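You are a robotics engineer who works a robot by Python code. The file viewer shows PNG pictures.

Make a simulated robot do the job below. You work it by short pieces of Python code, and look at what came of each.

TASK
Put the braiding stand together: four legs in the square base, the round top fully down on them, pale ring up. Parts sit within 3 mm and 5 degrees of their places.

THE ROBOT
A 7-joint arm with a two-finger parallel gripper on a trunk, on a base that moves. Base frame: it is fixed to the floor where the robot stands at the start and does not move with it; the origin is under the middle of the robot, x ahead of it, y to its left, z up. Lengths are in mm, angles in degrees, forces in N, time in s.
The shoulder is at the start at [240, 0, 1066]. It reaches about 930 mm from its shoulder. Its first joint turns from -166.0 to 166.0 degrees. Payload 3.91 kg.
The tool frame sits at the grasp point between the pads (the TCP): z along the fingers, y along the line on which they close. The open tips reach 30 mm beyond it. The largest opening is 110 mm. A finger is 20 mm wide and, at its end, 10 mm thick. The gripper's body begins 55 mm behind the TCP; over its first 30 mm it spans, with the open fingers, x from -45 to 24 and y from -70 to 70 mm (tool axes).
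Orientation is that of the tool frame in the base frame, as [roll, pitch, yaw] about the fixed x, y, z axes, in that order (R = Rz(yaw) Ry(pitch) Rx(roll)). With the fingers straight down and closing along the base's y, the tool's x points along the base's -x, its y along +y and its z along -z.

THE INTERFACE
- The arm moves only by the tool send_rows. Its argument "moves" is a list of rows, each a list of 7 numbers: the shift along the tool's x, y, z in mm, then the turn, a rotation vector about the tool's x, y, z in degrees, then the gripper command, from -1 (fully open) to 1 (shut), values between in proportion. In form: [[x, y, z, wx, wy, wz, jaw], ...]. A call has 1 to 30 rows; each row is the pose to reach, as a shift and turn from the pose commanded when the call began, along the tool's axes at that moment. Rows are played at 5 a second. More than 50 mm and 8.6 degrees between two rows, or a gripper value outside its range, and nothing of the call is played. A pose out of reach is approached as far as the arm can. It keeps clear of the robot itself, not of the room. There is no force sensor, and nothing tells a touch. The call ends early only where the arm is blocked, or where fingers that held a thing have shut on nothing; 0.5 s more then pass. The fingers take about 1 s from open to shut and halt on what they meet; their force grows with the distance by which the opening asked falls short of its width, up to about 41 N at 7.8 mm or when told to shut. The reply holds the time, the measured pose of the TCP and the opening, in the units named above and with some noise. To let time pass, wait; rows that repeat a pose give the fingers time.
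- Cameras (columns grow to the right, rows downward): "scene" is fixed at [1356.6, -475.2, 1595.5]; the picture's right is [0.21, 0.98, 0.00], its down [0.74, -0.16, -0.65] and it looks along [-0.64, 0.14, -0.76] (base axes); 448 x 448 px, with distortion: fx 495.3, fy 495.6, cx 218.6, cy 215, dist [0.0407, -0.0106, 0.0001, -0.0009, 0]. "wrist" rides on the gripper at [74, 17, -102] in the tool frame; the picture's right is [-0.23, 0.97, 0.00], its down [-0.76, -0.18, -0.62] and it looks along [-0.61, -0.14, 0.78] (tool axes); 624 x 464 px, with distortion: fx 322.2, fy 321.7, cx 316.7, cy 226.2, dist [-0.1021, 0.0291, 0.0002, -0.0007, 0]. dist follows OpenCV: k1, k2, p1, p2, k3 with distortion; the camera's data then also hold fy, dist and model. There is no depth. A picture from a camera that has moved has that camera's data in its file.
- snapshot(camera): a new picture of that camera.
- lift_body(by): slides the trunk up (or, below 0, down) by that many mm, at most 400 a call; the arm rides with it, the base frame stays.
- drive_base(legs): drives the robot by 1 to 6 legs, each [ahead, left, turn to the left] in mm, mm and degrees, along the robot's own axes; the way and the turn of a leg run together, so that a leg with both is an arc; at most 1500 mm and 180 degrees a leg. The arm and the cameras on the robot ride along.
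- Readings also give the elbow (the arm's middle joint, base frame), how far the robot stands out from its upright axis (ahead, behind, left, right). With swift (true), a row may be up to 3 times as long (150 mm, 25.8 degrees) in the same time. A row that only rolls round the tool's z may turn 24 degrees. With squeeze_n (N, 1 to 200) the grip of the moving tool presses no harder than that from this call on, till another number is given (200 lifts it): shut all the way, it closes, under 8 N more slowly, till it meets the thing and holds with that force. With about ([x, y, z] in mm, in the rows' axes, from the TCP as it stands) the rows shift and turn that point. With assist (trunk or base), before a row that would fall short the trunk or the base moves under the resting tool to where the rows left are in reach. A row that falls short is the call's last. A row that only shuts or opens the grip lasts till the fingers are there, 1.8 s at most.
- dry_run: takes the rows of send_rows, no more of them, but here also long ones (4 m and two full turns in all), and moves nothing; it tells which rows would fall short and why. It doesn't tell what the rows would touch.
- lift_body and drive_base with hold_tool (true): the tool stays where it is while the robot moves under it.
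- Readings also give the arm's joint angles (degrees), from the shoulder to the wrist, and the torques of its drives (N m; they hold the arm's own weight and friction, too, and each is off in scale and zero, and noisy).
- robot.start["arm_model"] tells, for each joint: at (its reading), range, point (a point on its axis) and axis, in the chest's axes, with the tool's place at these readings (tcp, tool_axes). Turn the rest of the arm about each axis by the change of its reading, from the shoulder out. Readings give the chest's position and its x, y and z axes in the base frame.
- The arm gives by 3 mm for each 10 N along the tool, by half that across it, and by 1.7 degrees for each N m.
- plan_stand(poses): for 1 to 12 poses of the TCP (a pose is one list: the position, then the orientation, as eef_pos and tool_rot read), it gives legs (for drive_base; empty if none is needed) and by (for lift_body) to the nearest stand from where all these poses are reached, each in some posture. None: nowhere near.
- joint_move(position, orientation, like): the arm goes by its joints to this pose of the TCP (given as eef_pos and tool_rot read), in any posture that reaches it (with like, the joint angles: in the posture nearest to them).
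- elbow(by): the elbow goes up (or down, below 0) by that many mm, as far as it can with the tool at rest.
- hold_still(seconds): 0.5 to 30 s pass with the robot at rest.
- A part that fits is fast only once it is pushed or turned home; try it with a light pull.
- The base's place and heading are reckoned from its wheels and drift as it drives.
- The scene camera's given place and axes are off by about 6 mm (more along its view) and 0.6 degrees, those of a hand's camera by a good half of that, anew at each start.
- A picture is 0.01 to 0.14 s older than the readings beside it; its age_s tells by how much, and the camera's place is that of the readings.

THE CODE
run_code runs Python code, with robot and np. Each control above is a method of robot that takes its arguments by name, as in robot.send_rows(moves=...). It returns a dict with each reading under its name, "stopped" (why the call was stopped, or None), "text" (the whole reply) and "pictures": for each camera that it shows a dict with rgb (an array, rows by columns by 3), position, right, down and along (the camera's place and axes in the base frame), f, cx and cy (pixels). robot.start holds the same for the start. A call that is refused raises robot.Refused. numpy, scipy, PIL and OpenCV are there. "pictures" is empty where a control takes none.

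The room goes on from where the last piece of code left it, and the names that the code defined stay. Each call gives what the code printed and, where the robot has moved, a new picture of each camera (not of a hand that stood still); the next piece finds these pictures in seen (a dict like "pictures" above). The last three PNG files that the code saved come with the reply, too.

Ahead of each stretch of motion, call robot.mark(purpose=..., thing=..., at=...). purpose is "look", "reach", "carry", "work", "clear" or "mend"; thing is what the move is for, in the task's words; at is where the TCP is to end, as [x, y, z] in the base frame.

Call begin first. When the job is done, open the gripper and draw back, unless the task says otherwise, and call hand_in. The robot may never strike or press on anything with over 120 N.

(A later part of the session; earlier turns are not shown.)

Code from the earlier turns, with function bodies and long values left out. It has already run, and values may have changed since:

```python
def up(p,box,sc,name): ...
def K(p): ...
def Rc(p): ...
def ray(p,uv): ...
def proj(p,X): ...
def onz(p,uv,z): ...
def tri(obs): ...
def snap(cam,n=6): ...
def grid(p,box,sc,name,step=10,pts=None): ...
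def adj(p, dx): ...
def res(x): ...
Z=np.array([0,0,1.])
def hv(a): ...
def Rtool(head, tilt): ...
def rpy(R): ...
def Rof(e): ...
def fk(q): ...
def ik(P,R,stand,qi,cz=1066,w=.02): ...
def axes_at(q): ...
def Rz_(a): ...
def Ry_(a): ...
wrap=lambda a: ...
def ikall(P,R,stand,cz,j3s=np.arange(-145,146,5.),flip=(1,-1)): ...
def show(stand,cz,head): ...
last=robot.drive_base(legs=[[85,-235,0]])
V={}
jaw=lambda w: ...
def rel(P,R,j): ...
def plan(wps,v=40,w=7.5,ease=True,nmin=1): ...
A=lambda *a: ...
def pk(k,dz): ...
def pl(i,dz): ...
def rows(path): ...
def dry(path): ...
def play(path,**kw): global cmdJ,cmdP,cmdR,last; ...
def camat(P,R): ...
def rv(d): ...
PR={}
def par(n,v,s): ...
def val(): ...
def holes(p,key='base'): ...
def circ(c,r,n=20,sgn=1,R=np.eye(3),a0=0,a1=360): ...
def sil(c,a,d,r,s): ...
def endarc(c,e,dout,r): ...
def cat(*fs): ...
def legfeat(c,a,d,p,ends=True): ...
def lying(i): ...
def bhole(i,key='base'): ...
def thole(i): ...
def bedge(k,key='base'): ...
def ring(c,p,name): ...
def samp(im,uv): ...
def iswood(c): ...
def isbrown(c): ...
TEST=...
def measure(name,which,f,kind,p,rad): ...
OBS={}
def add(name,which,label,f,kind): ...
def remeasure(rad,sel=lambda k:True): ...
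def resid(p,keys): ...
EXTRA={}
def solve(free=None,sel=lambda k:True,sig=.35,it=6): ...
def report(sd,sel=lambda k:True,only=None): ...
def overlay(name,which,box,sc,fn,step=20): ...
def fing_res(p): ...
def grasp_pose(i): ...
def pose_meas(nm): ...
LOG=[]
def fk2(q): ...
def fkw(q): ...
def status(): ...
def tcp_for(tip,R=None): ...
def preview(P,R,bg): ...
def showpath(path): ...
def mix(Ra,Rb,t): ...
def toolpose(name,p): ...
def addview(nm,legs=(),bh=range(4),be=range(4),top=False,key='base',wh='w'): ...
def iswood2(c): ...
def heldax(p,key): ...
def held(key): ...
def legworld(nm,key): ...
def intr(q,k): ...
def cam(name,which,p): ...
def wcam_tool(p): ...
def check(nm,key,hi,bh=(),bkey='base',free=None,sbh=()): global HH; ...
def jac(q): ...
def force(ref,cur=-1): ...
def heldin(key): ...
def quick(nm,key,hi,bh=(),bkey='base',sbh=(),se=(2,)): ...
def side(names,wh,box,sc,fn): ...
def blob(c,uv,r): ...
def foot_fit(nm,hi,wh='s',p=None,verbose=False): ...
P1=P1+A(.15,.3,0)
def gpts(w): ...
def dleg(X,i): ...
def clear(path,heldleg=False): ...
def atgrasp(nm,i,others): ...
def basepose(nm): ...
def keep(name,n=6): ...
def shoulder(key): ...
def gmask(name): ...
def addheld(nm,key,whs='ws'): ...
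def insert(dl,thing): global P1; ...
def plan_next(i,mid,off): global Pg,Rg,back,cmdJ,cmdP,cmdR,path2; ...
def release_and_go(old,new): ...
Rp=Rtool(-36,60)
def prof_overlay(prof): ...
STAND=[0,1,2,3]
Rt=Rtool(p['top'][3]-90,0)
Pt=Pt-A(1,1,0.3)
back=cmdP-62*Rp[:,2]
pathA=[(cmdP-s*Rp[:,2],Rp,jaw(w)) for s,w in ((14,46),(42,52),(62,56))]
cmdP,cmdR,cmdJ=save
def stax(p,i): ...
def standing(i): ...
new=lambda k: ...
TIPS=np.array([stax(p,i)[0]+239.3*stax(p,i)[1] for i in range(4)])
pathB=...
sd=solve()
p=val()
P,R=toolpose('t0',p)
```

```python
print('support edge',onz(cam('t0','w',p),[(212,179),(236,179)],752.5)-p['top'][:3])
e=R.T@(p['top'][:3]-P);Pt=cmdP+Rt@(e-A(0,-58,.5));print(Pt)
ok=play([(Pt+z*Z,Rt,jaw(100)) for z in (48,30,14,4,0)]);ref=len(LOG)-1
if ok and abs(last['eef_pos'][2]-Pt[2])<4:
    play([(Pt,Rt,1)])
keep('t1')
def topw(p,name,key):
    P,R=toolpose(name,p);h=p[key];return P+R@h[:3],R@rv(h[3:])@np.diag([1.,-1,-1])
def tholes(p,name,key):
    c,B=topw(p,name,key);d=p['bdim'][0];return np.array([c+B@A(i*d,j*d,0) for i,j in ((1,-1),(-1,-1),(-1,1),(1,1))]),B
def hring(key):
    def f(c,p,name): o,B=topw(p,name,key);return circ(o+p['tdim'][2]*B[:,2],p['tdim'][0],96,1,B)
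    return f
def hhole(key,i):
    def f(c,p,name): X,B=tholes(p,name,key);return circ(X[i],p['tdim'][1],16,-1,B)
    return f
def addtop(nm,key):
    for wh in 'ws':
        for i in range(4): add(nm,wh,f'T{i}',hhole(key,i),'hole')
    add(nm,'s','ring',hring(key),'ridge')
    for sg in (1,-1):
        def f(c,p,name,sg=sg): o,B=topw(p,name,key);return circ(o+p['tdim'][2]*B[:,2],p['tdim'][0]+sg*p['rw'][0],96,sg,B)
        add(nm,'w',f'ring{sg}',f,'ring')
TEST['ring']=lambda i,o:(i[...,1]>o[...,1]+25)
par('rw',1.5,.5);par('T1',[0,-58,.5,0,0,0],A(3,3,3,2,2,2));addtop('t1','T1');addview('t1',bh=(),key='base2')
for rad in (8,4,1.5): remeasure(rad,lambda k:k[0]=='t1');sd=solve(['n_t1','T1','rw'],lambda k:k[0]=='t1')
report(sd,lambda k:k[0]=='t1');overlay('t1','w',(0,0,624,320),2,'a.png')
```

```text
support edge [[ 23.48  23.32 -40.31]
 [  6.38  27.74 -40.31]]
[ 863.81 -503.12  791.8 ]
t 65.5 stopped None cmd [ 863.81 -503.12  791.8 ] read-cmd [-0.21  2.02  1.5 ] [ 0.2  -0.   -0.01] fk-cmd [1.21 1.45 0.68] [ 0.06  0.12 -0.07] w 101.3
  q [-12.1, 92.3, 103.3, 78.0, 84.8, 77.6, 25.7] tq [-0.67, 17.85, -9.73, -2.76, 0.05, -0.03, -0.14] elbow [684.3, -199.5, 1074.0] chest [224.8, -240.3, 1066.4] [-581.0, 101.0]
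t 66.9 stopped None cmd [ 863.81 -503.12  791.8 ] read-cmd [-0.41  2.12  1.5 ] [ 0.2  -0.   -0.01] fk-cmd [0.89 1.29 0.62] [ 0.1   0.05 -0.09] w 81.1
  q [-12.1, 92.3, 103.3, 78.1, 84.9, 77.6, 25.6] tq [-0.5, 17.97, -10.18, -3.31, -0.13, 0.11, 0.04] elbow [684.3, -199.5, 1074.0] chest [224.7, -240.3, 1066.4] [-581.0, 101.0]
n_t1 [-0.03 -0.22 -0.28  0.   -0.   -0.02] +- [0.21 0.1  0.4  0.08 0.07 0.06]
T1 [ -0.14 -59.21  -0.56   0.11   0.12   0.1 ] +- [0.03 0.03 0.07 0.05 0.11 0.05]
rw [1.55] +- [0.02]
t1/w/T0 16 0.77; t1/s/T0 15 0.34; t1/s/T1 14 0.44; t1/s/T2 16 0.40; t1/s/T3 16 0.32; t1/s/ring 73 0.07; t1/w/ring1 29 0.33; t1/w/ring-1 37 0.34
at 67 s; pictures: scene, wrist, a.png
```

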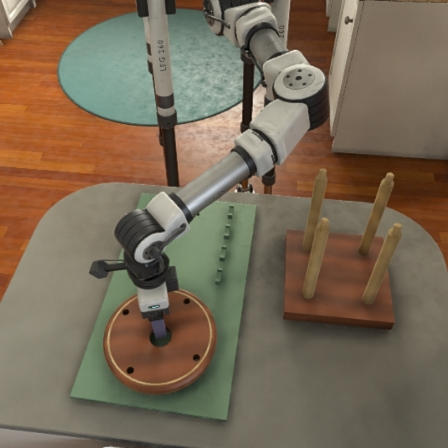

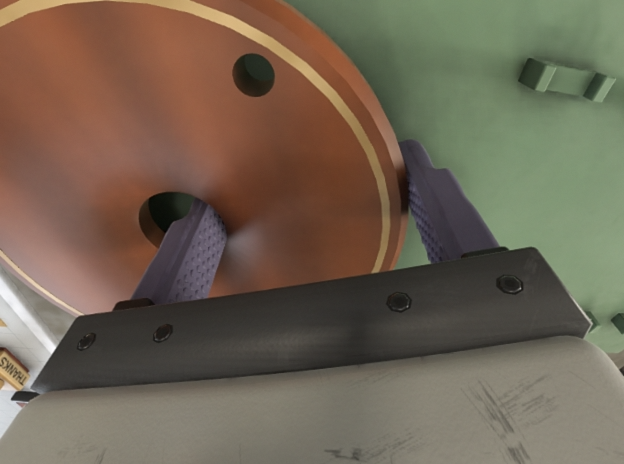

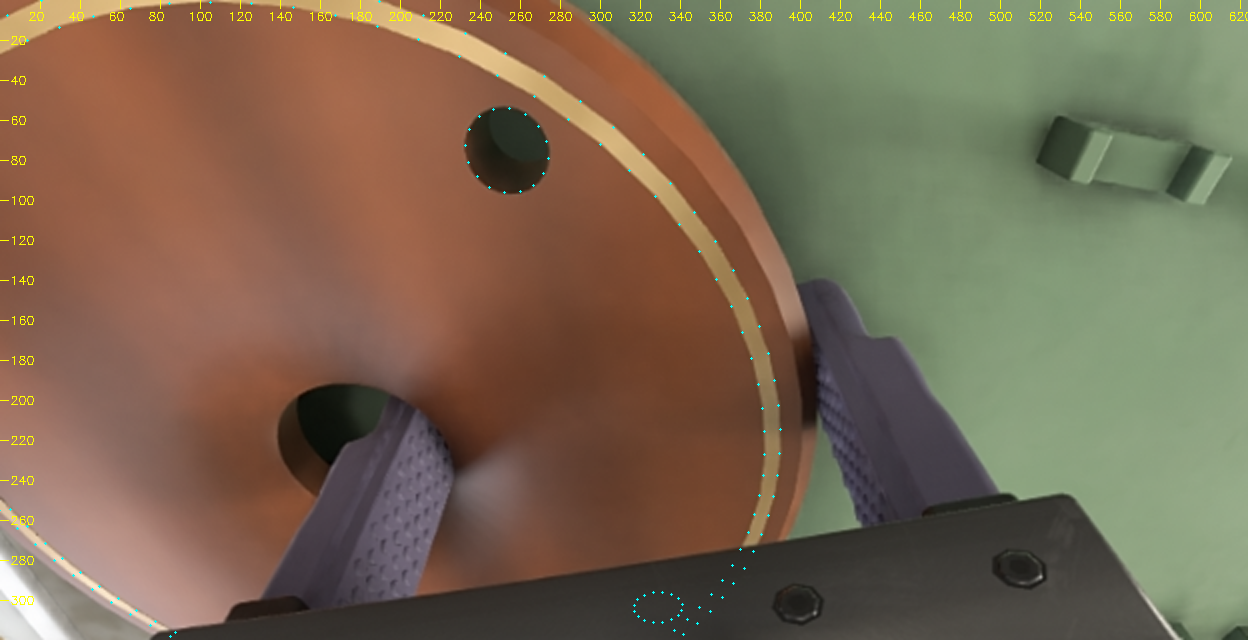

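```python
p=val();Rq=Rtool(p['base2'][3]-90,0);bc=p['base2'][:3].copy()
Pq=bc+A(0,0,222.5)-Rq@p['T1'][:3]-A(1,1,0);print(Pq)
robot.mark(purpose="carry",thing="round top",at=Pq.tolist())
path=plan([(Pt+45*Z,Rt,1),(A(858,-478,960),mix(Rt,Rq,.1),1),(A(843,-385,1045),mix(Rt,Rq,.35),1)],v=30,w=8)
path=[(Pt+5*Z,Rt,1)]+path
for P,R,j in path: c_=P+R@p['T1'][:3];print(P.round(0),round(np.linalg.norm(TIPS[:,:2]-c_[:2],axis=1).min()-110),c_[2].round(0)-22)
print(dry(path));play(path);print(force(ref))
keep('t2');par('T2',PR['T1'][0],A(3,3,3,2,2,2));addtop('t2','T2');addview('t2',bh=(),key='base2')
for i in range(4): add('t2','w',f'st{i}',standing(i),'held')
for rad in (8,4,1.5): remeasure(rad,lambda k:k[0]=='t2');sd=solve(['n_t2','T2'],lambda k:k[0]=='t2')
report(sd,lambda k:k[0]=='t2');overlay('t2','w',(0,0,624,320),2,'a.png');overlay('t2','s',(120,130,420,335),4,'b.png')
```

```text
[ 797.79 -128.2   996.7 ]
[ 864. -503.  797.] 179 775.0
[ 864. -503.  807.] 179 785.0
[ 864. -503.  836.] 179 815.0
[ 863. -501.  867.] 177 845.0
[ 862. -496.  898.] 173 876.0
[ 860. -489.  927.] 166 906.0
[ 858. -480.  954.] 157 933.0
[ 856. -469.  978.] 146 956.0
[ 853. -451.  999.] 129 978.0
[ 849. -427. 1019.] 106 998.0
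[ 845. -400. 1037.] 80 1016.0
[ 843. -385. 1045.] 66 1024.0
every row is in reach
t 69.7 stopped None cmd [ 843. -385. 1045.] read-cmd [-0.1  2.4  2.3] [-0.29  0.13  0.14] fk-cmd [0.27 3.3  1.83] [-0.21  0.13  0.18] w 81.0
  q [-31.5, 111.0, 83.9, 87.7, 68.9, 96.4, 38.1] tq [0.46, 16.81, -10.91, -5.47, 0.1, -0.04, -0.11] elbow [626.0, -96.3, 1199.5] chest [225.0, -240.3, 1066.3] [-581.0, 101.0]
[ 1.05 -0.12  2.33]
n_t2 [ 0.31 -0.63 -0.88  0.04  0.01 -0.05] +- [0.18 0.1  0.27 0.07 0.05 0.05]
T2 [ -0.07 -59.27  -0.65   0.06   0.15   0.11] +- [0.03 0.03 0.07 0.05 0.09 0.04]
t2/w/T0 10 0.50; t2/s/T0 14 0.25; t2/s/T1 16 0.27; t2/s/T2 16 0.29; t2/s/T3 16 0.36; t2/s/ring 77 0.08; t2/w/ring1 28 0.33; t2/w/ring-1 36 0.36; t2/w/st0 6 0.72; t2/w/st1 2 0.29
at 70 s; pictures: scene, wrist, a.png, b.png
```

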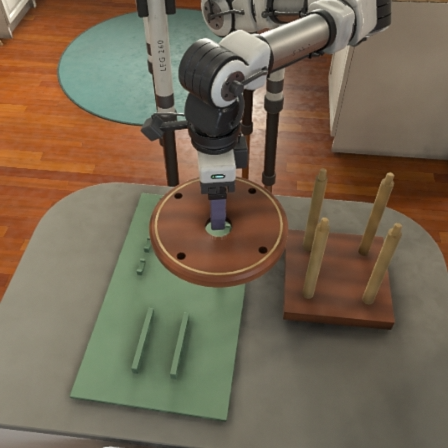

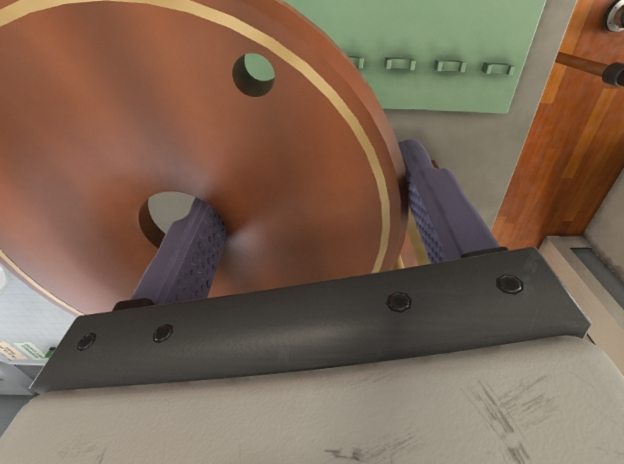

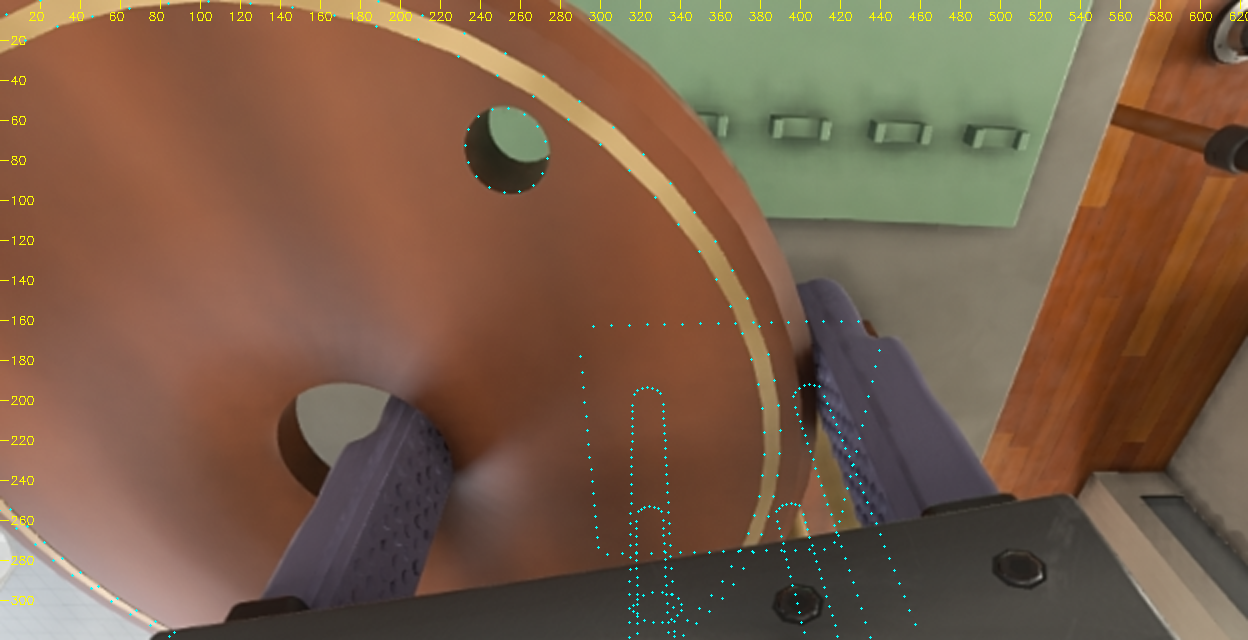

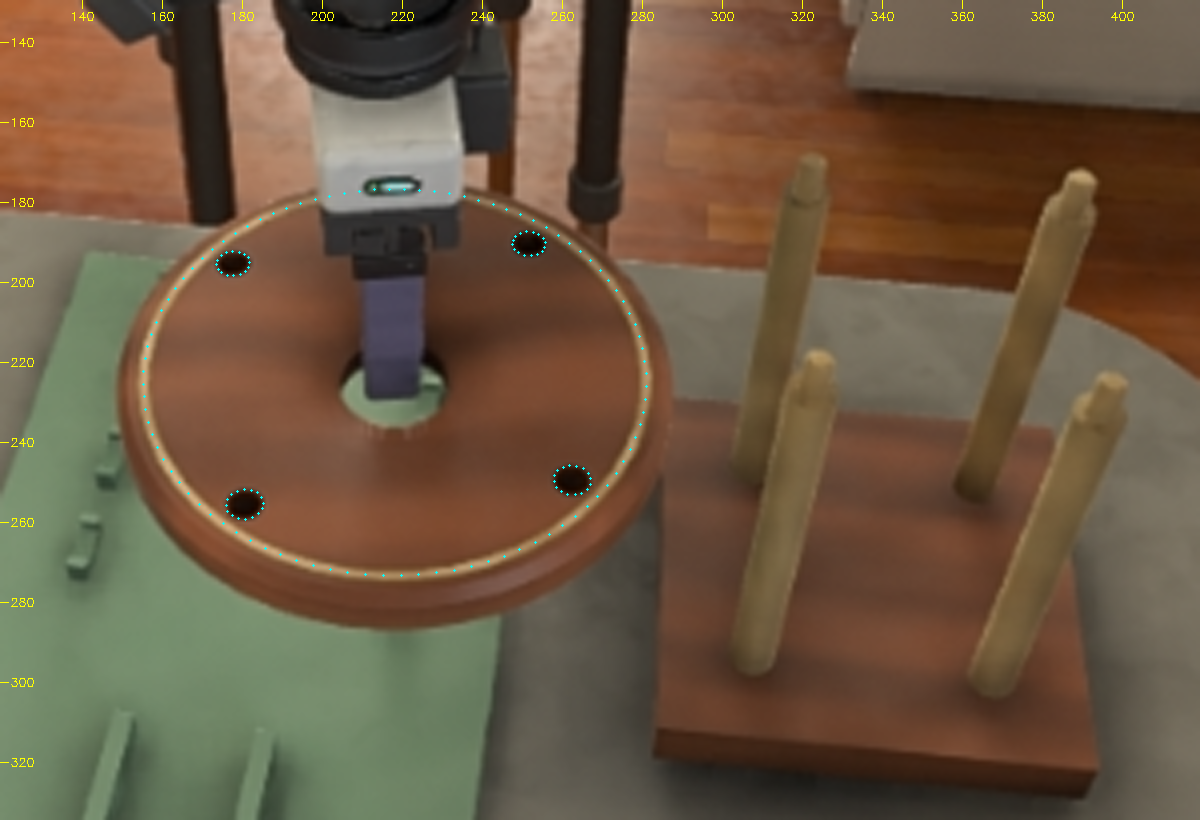

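```python
for k in [k for k in OBS if k[0] in('t1','t2') and (k[2].startswith('st') or k[2][0]=='e')]: del OBS[k]
par('thick',22,2)
def hlow(key):
    def f(c,p,name):
        X,B=tholes(p,name,key);w=B.T@(X[0]-c['position']);az=np.degrees(np.arctan2(w[1],w[0]));return circ(X[0]-p['thick'][0]*B[:,2],p['tdim'][1],11,-1,B,az-65,az+65)
    return f
TEST['low']=lambda i,o:o.sum(-1)>i.sum(-1)+40
add('t2','w','low',hlow('T2'),'low')
for i in range(4): add('t2','s',f'st{i}',standing(i),'held')
for rad in (3,1.5): remeasure(rad,lambda k:k[0]=='t2');sd=solve()
report(sd,lambda k:k[0]=='t2',lambda k:k in('n_t2','T2','thick','tdim','bdim','base2','scam','wcam') or k.startswith('st'))
p=val();OFFT=toolpose('t2',p)[0]-cmdP;print(OFFT)
bc=p['base2'][:3].copy();Rq=Rtool(p['base2'][3]-90,0)
Pq=bc+A(0,0,200.5+p['thick'][0])-Rq@p['T2'][:3]-A(.8,2,.8)
path=plan([(Pq+A(4,-22,42),mix(cmdR,Rq,.95),1),(Pq+26*Z,Rq,1)],v=32,w=8);path=path[:-1]+[(Pq+29*Z,Rq,1),path[-1]]
print(np.array([x[0] for x in path]));t=dry(path);print(t)
assert t.startswith('every') and 18<p['thick'][0]<26
play(path);ref=len(LOG)-1
def topcheck(nm,key,full=True):
    global TIPS
    keep(nm,8);addtop(nm,key)
    for i in range(4):
        def f(c,p,name,i=i):
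            a,d=stax(p,i);return sil(c,a,d,p['ldim'][1],np.linspace(26,150,16))
        add(nm,'s',f'st{i}',f,'held')
        if i==0: add(nm,'w',f'st{i}',f,'held')
    addview(nm,bh=(),be=(2,3),key='base2')
    for rad in (6,3,1.5): remeasure(rad,lambda k:k[0]==nm);sd=solve(['n_'+nm,key],lambda k:k[0]==nm)
    if full: sd=solve()
    report(sd,lambda k:k[0]==nm,lambda k:k in('n_'+nm,key,'base2'))
    p=val();X,B=tholes(p,nm,key);X=X-p['thick'][0]*B[:,2];TIPS=np.array([stax(p,i)[0]+p['ldim'][5]*stax(p,i)[1] for i in range(4)])
    print('tips - holes\n',TIPS-X,(TIPS-X).mean(0),'\nbase holes - holes\n',holes(p,'base2')-X,(holes(p,'base2')-X).mean(0),'\ntilt',np.degrees(B[:2,2]),'yaw',np.degrees(np.arctan2(B[1,0],B[0,0]))+90-p['base2'][3])
    return X,B
X,B=topcheck('t3','T2')
overlay('t3','w',(0,0,624,320),2,'a.png');overlay('t3','s',(270,110,448,335),5,'b.png')
p=val();c=cam('t3','w',p);grid(c,(222,42,288,108),12,'c.png',10,proj(c,np.vstack([circ(TIPS[0],4.5,24)[0],circ(TIPS[0]-1.5*Z,6,24)[0]])))
```

```text
scam [-6.55 -1.6  -5.14 -0.73  0.12  0.52] +- [1.27 1.03 1.59 0.06 0.09 0.06]
wcam [ 0.38  4.   -1.24  0.18 -0.12  0.07] +- [0.29 0.13 0.43 0.04 0.07 0.05]
bdim [55.96 99.68  8.12 27.93] +- [0.06 0.12 0.04 0.25]
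tdim [89.8   6.28  0.15] +- [0.1  0.02 0.07]
base2 [ 855.   -145.55  774.82  -18.27] +- [0.26 0.25 0.29 0.08]
st0 [-0.38 -0.14  1.13  0.28 -0.06] +- [0.16 0.14 0.3  0.13 0.08]
st1 [-0.65  0.24  0.1  -0.04  0.14] +- [0.2  0.13 0.37 0.09 0.06]
st2 [-0.18 -0.3   0.5  -0.19 -0.03] +- [0.15 0.12 0.16 0.07 0.05]
st3 [-0.23 -0.06  0.8   0.19 -0.02] +- [0.17 0.13 0.19 0.1  0.08]
n_t2 [ 0.15 -0.3  -0.57  0.02  0.   -0.01] +- [0.36 0.3  0.39 0.07 0.07 0.06]
T2 [ -0.   -59.24  -0.8    0.05   0.15   0.15] +- [0.23 0.11 0.36 0.06 0.09 0.06]
thick [19.42] +- [0.2]
t2/w/T0 10 0.35; t2/s/T0 14 0.28; t2/s/T1 16 0.28; t2/s/T2 16 0.30; t2/s/T3 16 0.33; t2/s/ring 77 0.05; t2/w/ring1 28 0.34; t2/w/ring-1 36 0.37; t2/w/low 11 0.03; t2/s/st0 42 0.79; t2/s/st1 51 0.62; t2/s/st2 62 0.37; t2/s/st3 51 0.35
[0.31 2.64 1.18]
[[ 840.12 -368.25 1044.98]
 [ 834.53 -335.82 1044.78]
 [ 829.13 -304.72 1044.33]
 [ 823.92 -274.85 1043.59]
 [ 818.87 -246.1  1042.5 ]
 [ 813.97 -218.35 1041.03]
 [ 809.2  -191.51 1039.12]
 [ 804.54 -165.45 1036.73]
 [ 800.05 -140.5  1029.66]
 [ 797.94 -128.98 1022.14]
 [ 797.94 -128.98 1019.14]]
every row is in reach
t 72.2 stopped None cmd [ 797.94 -128.98 1019.14] read-cmd [-0.74  0.78 -0.74] [-0.13  0.25  0.16] fk-cmd [1.26 1.55 0.14] [-0.01  0.15 -0.06] w 81.0
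  q [-65.9, 104.1, 78.1, 101.1, 73.6, 98.7, 70.4] tq [-0.96, 14.66, -12.14, -4.47, 0.09, -0.21, -0.07] elbow [494.1, 62.2, 1160.7] chest [225.0, -240.3, 1066.3] [-581.0, 101.0]
base2 [ 854.84 -145.57  774.8   -18.25] +- [0.24 0.24 0.29 0.08]
T2 [  0.08 -59.23  -0.98   0.02   0.13   0.16] +- [0.22 0.1  0.34 0.05 0.07 0.05]
n_t3 [ 0.59 -0.03 -0.07  0.06 -0.04  0.  ] +- [0.28 0.28 0.33 0.06 0.05 0.06]
t3/w/T0 16 0.34; t3/s/T0 15 0.25; t3/s/T1 16 0.25; t3/s/T2 16 0.26; t3/s/T3 16 0.37; t3/s/ring 78 0.09; t3/w/ring1 28 0.26; t3/w/ring-1 36 0.35; t3/s/st0 14 1.03; t3/w/st0 3 0.09; t3/s/st1 2 0.96; t3/s/st2 31 0.56; t3/s/st3 32 0.44; t3/w/e2 4 0.24
tips - holes
 [[ 0.43  0.67 -5.  ]
 [-1.33  1.95 -5.7 ]
 [-1.39  0.99 -4.99]
 [ 0.32  1.16 -5.  ]] [-0.49  1.19 -5.17] 
base holes - holes
 [[  -0.34    0.96 -225.68]
 [  -0.64    1.05 -225.35]
 [  -0.54    1.35 -225.05]
 [  -0.25    1.25 -225.38]] [  -0.44    1.15 -225.37] 
tilt [0.2  0.12] yaw -0.1584241158797859
at 72 s; pictures: scene, wrist, a.png, b.png, c.png
```

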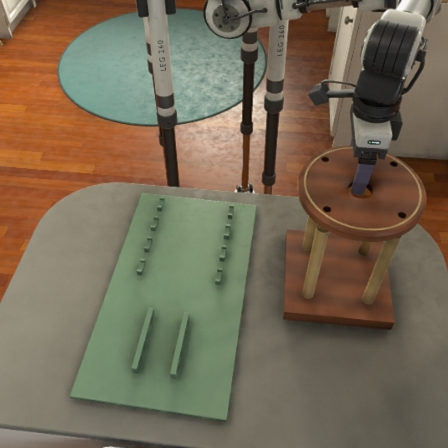

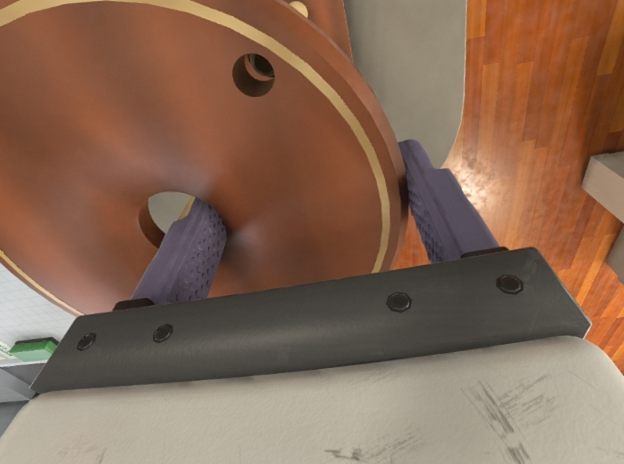

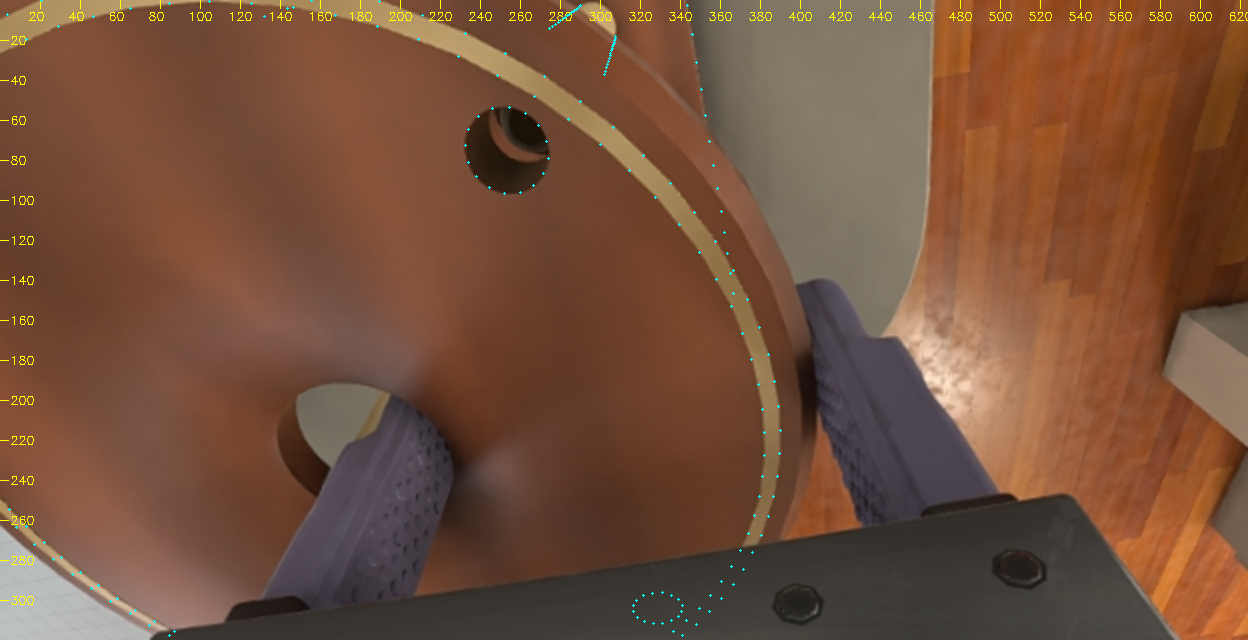

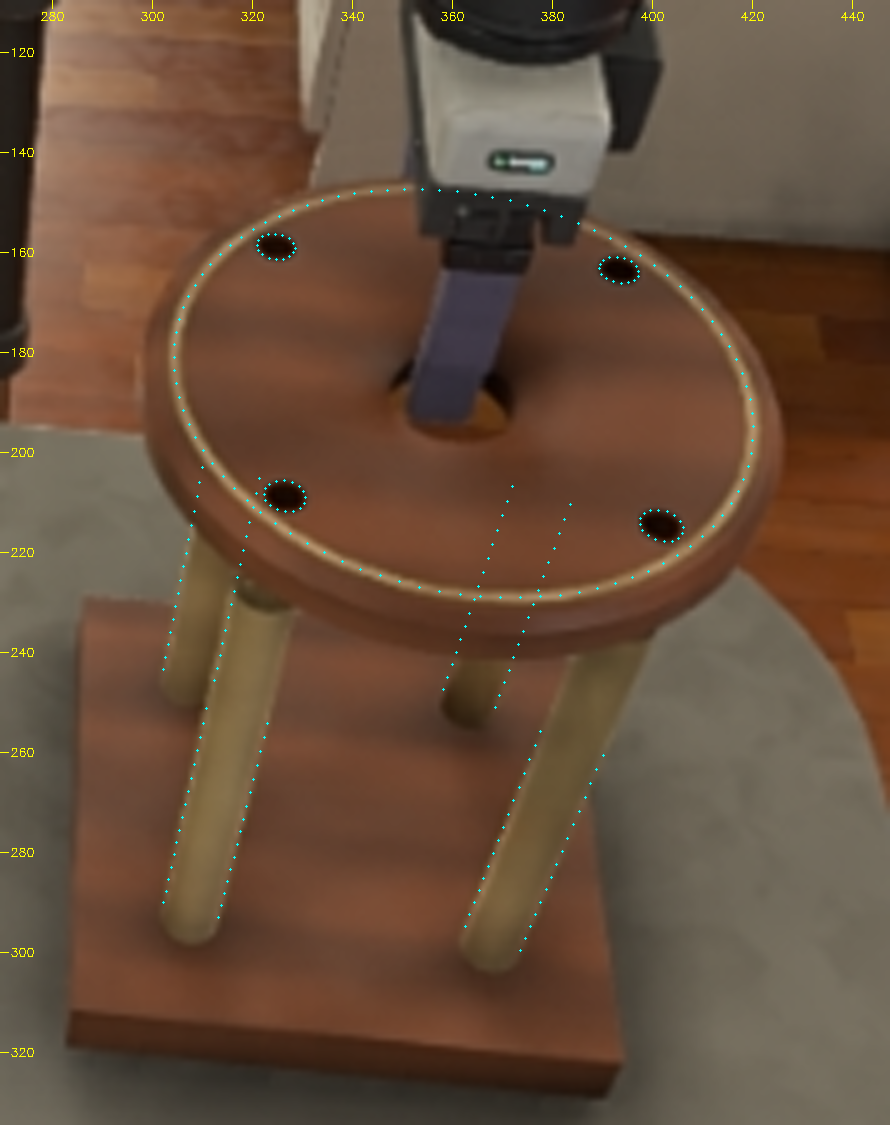

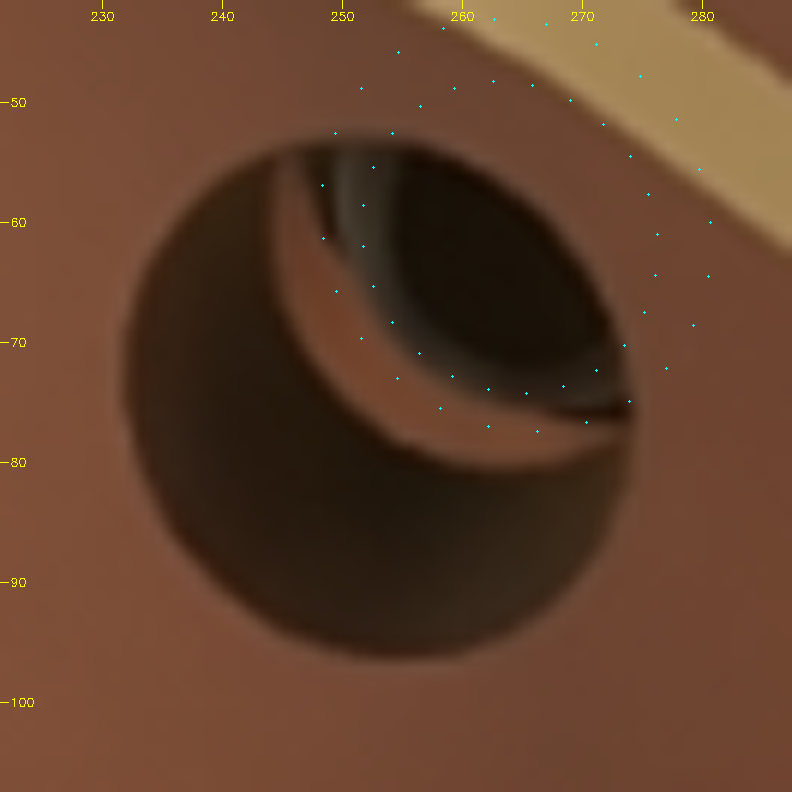

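```python
Rq2=rv([.12,-.2,.16])@cmdR;cl=p['T2'][:3]+A(0,0,20)
P1=cmdP+cmdR@cl+A(-.5,1.0,-5.2)-Rq2@cl   # tips at the start of the straight bore
play([(P1-z*Z,Rq2,1) for z in (-4.5,-3,-1,1.5,4,7)]);print('force',force(ref))
par('T3',PR['T2'][0],A(2,2,2,2,2,2));X,B=topcheck('t4','T3',False)
p=val();c=cam('t4','w',p);grid(c,(222,42,288,108),12,'c.png',10,proj(c,np.vstack([circ(TIPS[0],4.5,24)[0]])))
```

```text
t 73.7 stopped None cmd [ 797.33 -128.18 1006.78] read-cmd [0.27 1.38 1.22] [-0.15  0.42  0.01] fk-cmd [1.71 1.92 0.66] [-0.15  0.3  -0.12] w 81.0
  q [-66.2, 103.2, 79.0, 101.9, 74.6, 97.8, 70.2] tq [-0.63, 14.81, -11.84, -4.59, 0.05, -0.21, -0.14] elbow [498.8, 61.6, 1153.7] chest [225.0, -240.3, 1066.3] [-581.0, 101.0]
force [-0.04 -0.14 -0.39]
n_t4 [ 0.06 -0.47 -0.11 -0.   -0.04 -0.05] +- [0.17 0.15 0.27 0.07 0.05 0.06]
T3 [  0.05 -59.23  -0.93   0.02   0.08   0.15] +- [0.03 0.03 0.07 0.05 0.09 0.04]
t4/w/T0 16 0.32; t4/s/T0 15 0.20; t4/s/T1 16 0.24; t4/s/T2 16 0.31; t4/s/T3 16 0.34; t4/s/ring 80 0.11; t4/w/ring1 29 0.27; t4/w/ring-1 36 0.36; t4/s/st0 11 1.09; t4/s/st1 3 0.74; t4/s/st2 31 0.57; t4/s/st3 32 0.43; t4/w/e2 4 0.05
tips - holes
 [[ 0.53 -0.55  6.43]
 [-1.19  0.71  5.67]
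 [-1.26 -0.31  6.24]
 [ 0.39 -0.12  6.29]] [-0.38 -0.07  6.16] 
base holes - holes
 [[  -0.25   -0.27 -214.25]
 [  -0.49   -0.19 -213.97]
 [  -0.41    0.05 -213.82]
 [  -0.17   -0.03 -214.09]] [  -0.33   -0.11 -214.03] 
tilt [0.12 0.11] yaw -0.13112381102054727
at 74 s; pictures: scene, wrist, c.png
```

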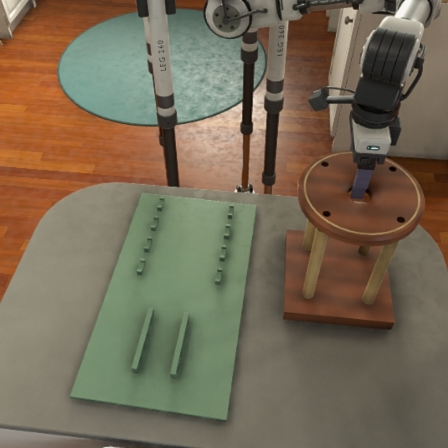

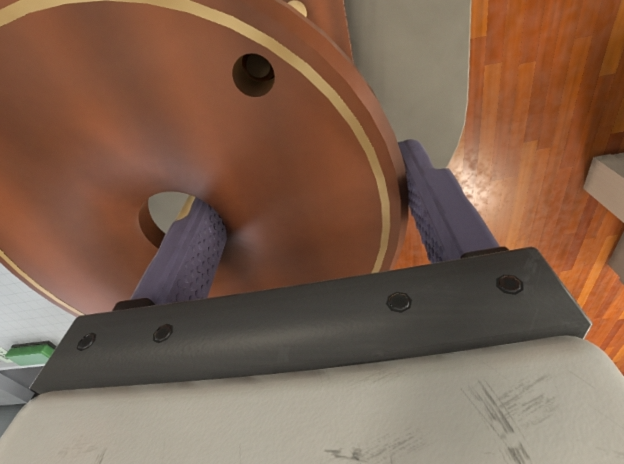

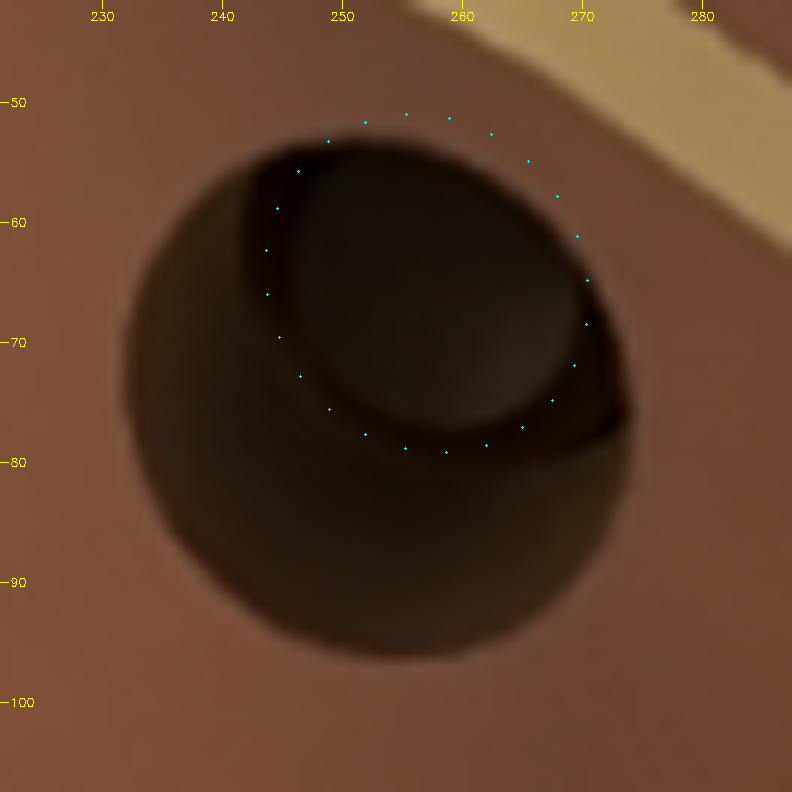

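```python
robot.mark(purpose="work",thing="round top",at=(P1-19*Z).tolist())
P1=P1+A(-.2,0,0)
play([(P1-z*Z,Rq2,1) for z in (11,15,18.5,22,25)]);print('force',force(ref))
par('T4',PR['T2'][0],A(2,2,2,2,2,2));X,B=topcheck('t5','T4',False)
p=val();c=cam('t5','w',p);grid(c,(222,42,288,108),12,'c.png',10,proj(c,np.vstack([circ(TIPS[0],4.0,24)[0]])))
print('top face above base',topw(p,'t5','T4')[0]-p['base2'][:3]);grid(V['t5']['s'],(270,120,448,335),5,'b.png',20)
```

```text
t 74.9 stopped None cmd [ 797.13 -128.18  988.78] read-cmd [-1.13  1.58  5.42] [-0.12 -0.12 -0.1 ] fk-cmd [1.35 1.33 5.14] [-0.1   0.   -0.29] w 81.0
  q [-66.5, 102.2, 80.0, 103.1, 75.9, 96.6, 69.9] tq [-0.14, 11.22, -6.78, -3.18, 0.06, -0.23, -0.12] elbow [494.6, 67.5, 1147.8] chest [224.0, -239.9, 1067.2] [-581.0, 101.0]
force [  0.06  -0.39 -13.65]
n_t5 [ 0.58  0.   -0.12 -0.02 -0.04  0.  ] +- [0.18 0.16 0.29 0.07 0.05 0.08]
T4 [  0.04 -59.22  -0.89   0.04   0.06   0.12] +- [0.03 0.03 0.07 0.05 0.09 0.04]
t5/w/T0 16 0.38; t5/s/T0 2 1.57; t5/s/T1 3 1.56; t5/s/T2 3 1.65; t5/s/T3 1 2.23; t5/s/ring 80 0.07; t5/w/ring1 29 0.28; t5/w/ring-1 36 0.37; t5/s/st0 9 0.95; t5/s/st1 1 0.78; t5/s/st2 31 0.56; t5/s/st3 32 0.44; t5/w/e2 4 0.18
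tips - holes
 [[ 1.43 -0.74 19.58]
 [-0.32  0.54 18.51]
 [-0.38 -0.44 18.4 ]
 [ 1.31 -0.26 18.77]] [ 0.51 -0.22 18.82] 
base holes - holes
 [[   0.65   -0.45 -201.1 ]
 [   0.37   -0.36 -201.13]
 [   0.47   -0.08 -201.65]
 [   0.75   -0.17 -201.62]] [   0.56   -0.27 -201.38] 
tilt [-0.26  0.07] yaw -0.15322812610355996
top face above base [ -0.65   0.29 220.74]
at 75 s; pictures: scene, wrist, c.png, b.png
```

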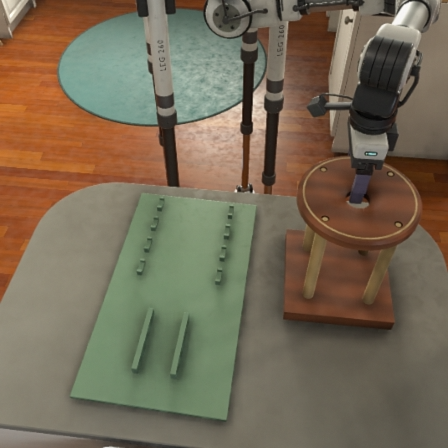

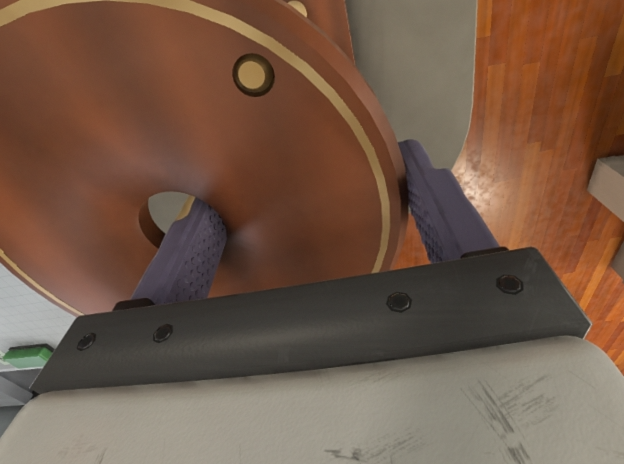

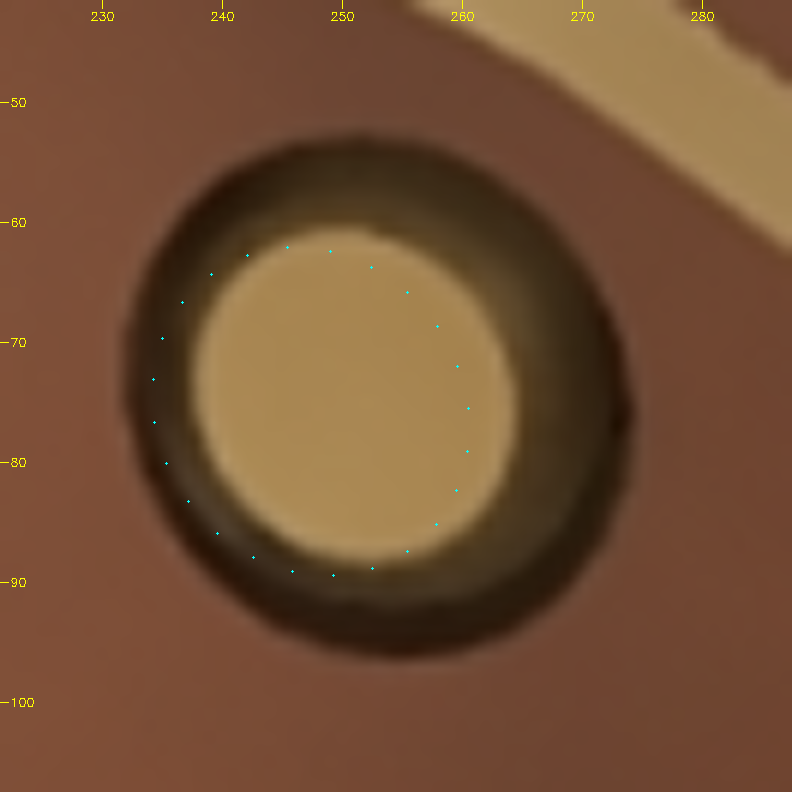

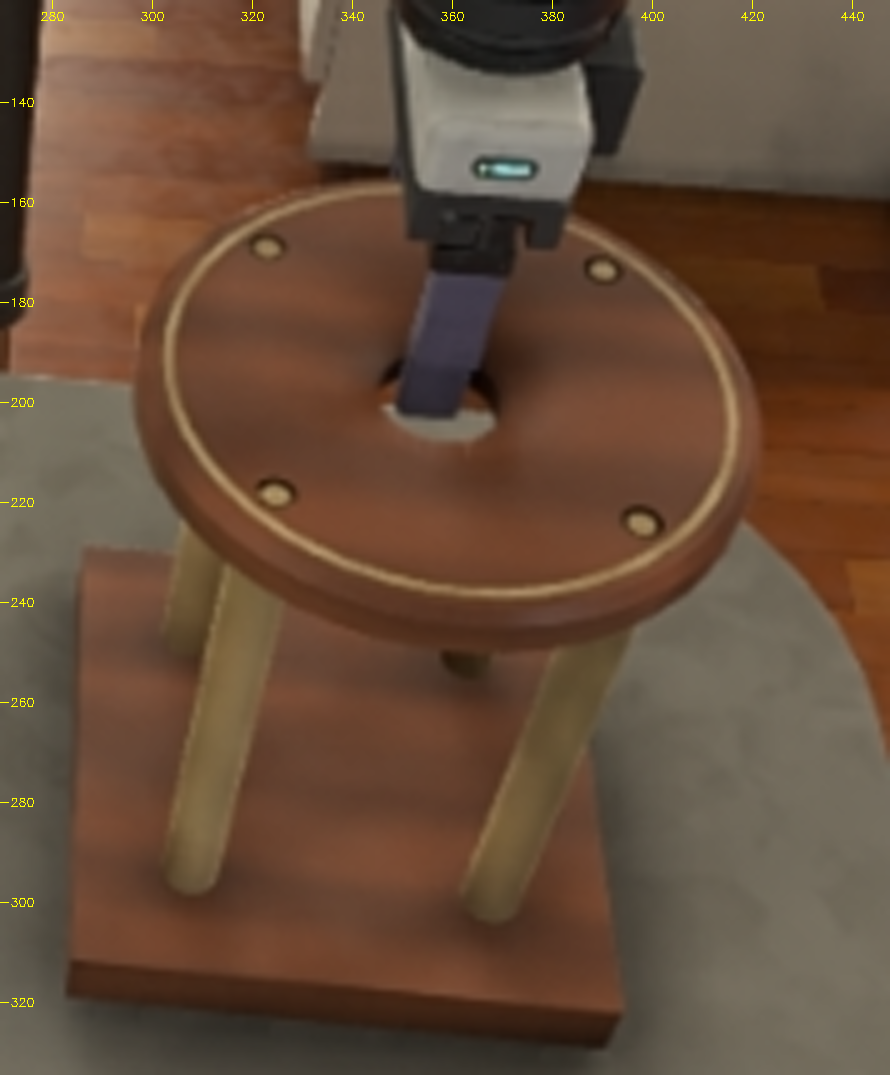

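```python
Pe=P1+A(-75,15,85)
robot.mark(purpose="clear",thing="round top",at=Pe.tolist())
play([(P1-20.5*Z,Rq2,1),(P1-20.5*Z,Rq2,jaw(100))]);assert last['width']>96
path=[(P1+A(*d),Rq2,jaw(100)) for d in ((0,0,-10),(0,0,12),(-2,0,36),(-16,3,58),(-42,8,75),(-66,13,83),(-75,15,85))]
t=dry(path);print(t);assert t.startswith('every')
play(path)
keep('f',8)
par('F',[*p['base2'][:2],p['base2'][2]+220.7,0,0],A(5,5,5,2,2));par('base3',PR['base2'][0],A(3,3,.01,2))
def fr(dr,sg):
    return lambda c,p,name:circ(p['F'][:3]+p['tdim'][2]*Z,p['tdim'][0]+dr*p['rw'][0],96,sg,rv([*p['F'][3:],0]))
add('f','s','ring',fr(0,1),'ridge');add('f','w','ring1',fr(1,1),'ring');add('f','w','ring-1',fr(-1,-1),'ring');addview('f',bh=(),be=(2,3),key='base3');addview('f',bh=(),be=(0,1,3),key='base3',wh='s')
for rad in (3,1.5): remeasure(rad,lambda k:k[0]=='f');sd=solve(['n_f','F','base3'],lambda k:k[0]=='f')
report(sd,lambda k:k[0]=='f');p=val();print('top - base',p['F'][:3]-p['base3'][:3],'base shift',p['base3']-p['base'])
grid(V['f']['s'],(270,120,448,335),5,'a.png',20);grid(V['f']['w'],(0,0,624,320),2,'b.png',20)
```

```text
t 75.6 stopped None cmd [ 797.13 -128.18  993.28] read-cmd [-0.73  2.08  0.52] [-0.09 -0.02 -0.1 ] fk-cmd [ 1.2   1.56 -0.03] [-0.06  0.09 -0.17] w 100.0
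  q [-66.5, 102.2, 80.1, 103.1, 75.9, 96.6, 69.8] tq [-0.76, 13.74, -10.37, -3.66, 0.05, -0.05, -0.13] elbow [496.6, 69.1, 1147.7] chest [224.5, -239.8, 1066.8] [-581.0, 101.0]
every row is in reach
t 77.4 stopped None cmd [ 722.13 -113.18 1098.78] read-cmd [0.87 1.78 0.72] [-0.15 -0.21 -0.1 ] fk-cmd [0.3  1.37 0.28] [-0.05 -0.09 -0.14] w 100.0
  q [-76.5, 108.5, 66.1, 108.3, 64.3, 105.2, 69.0] tq [0.17, 12.4, -8.73, -5.71, -0.11, 0.14, -0.09] elbow [434.3, 80.6, 1191.9] chest [224.5, -239.8, 1066.9] [-581.0, 101.0]
n_f [-0.39 -0.29 -0.36  0.07 -0.01  0.01] +- [0.21 0.23 0.28 0.05 0.04 0.07]
F [ 854.53 -145.21  994.88   -0.01    0.01] +- [0.16 0.13 0.2  0.06 0.06]
base3 [ 855.16 -145.04  774.8   -18.43] +- [0.17 0.17 0.01 0.11]
f/s/ring 96 0.07; f/w/ring1 85 0.16; f/w/ring-1 84 0.17; f/w/e2 10 0.05; f/w/e3 7 0.23; f/s/e0 16 0.10; f/s/e1 9 0.05; f/s/e3 14 1.01
top - base [ -0.63  -0.17 220.08] base shift [ 0.25  0.37 -0.   -0.17]
at 77 s; pictures: scene, wrist, a.png, b.png
```

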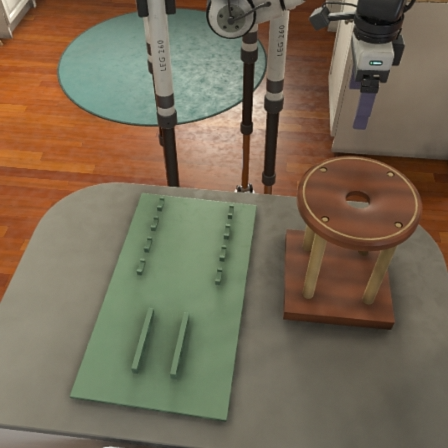

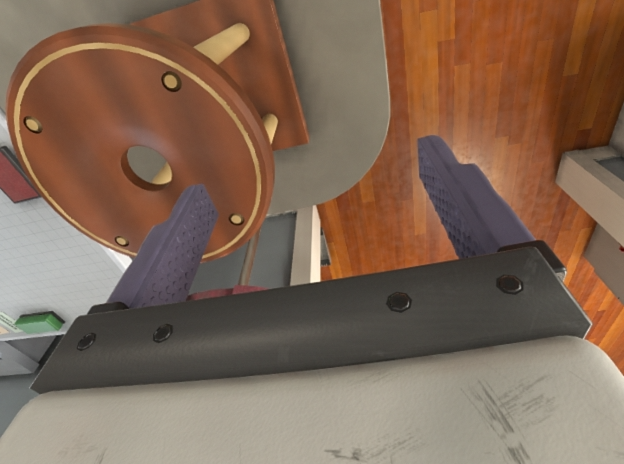

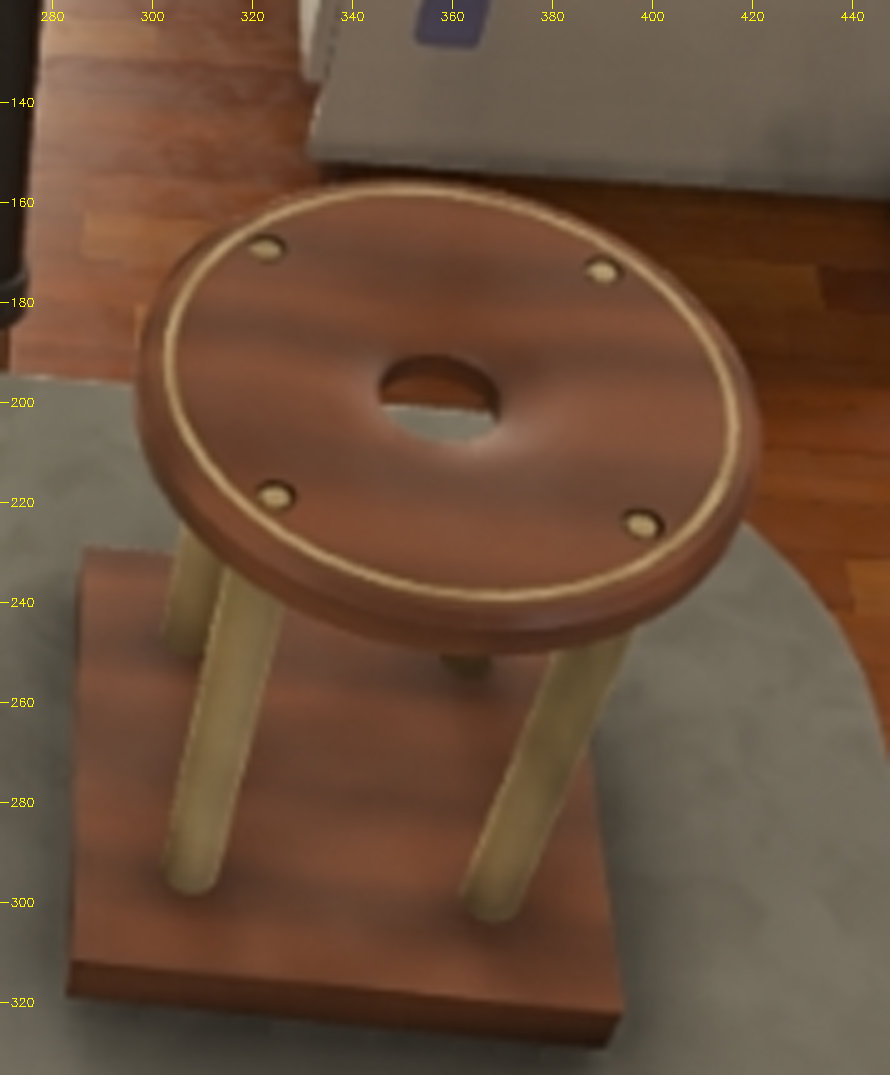

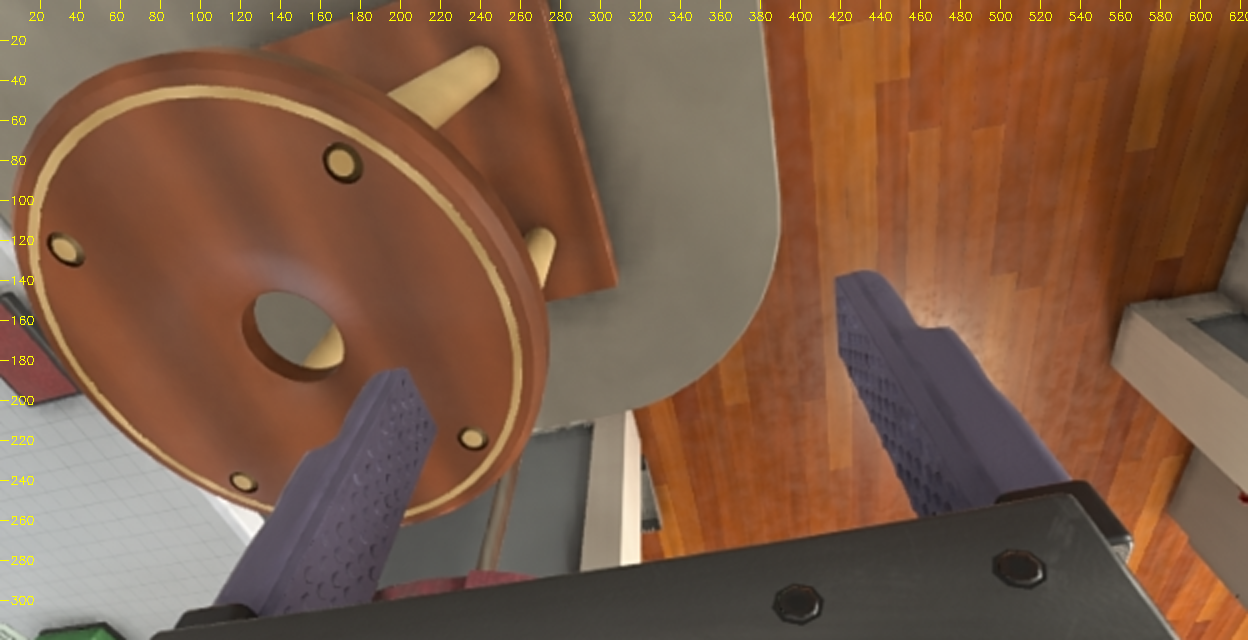

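Request:
hand_in()

```text
Handed in.
```

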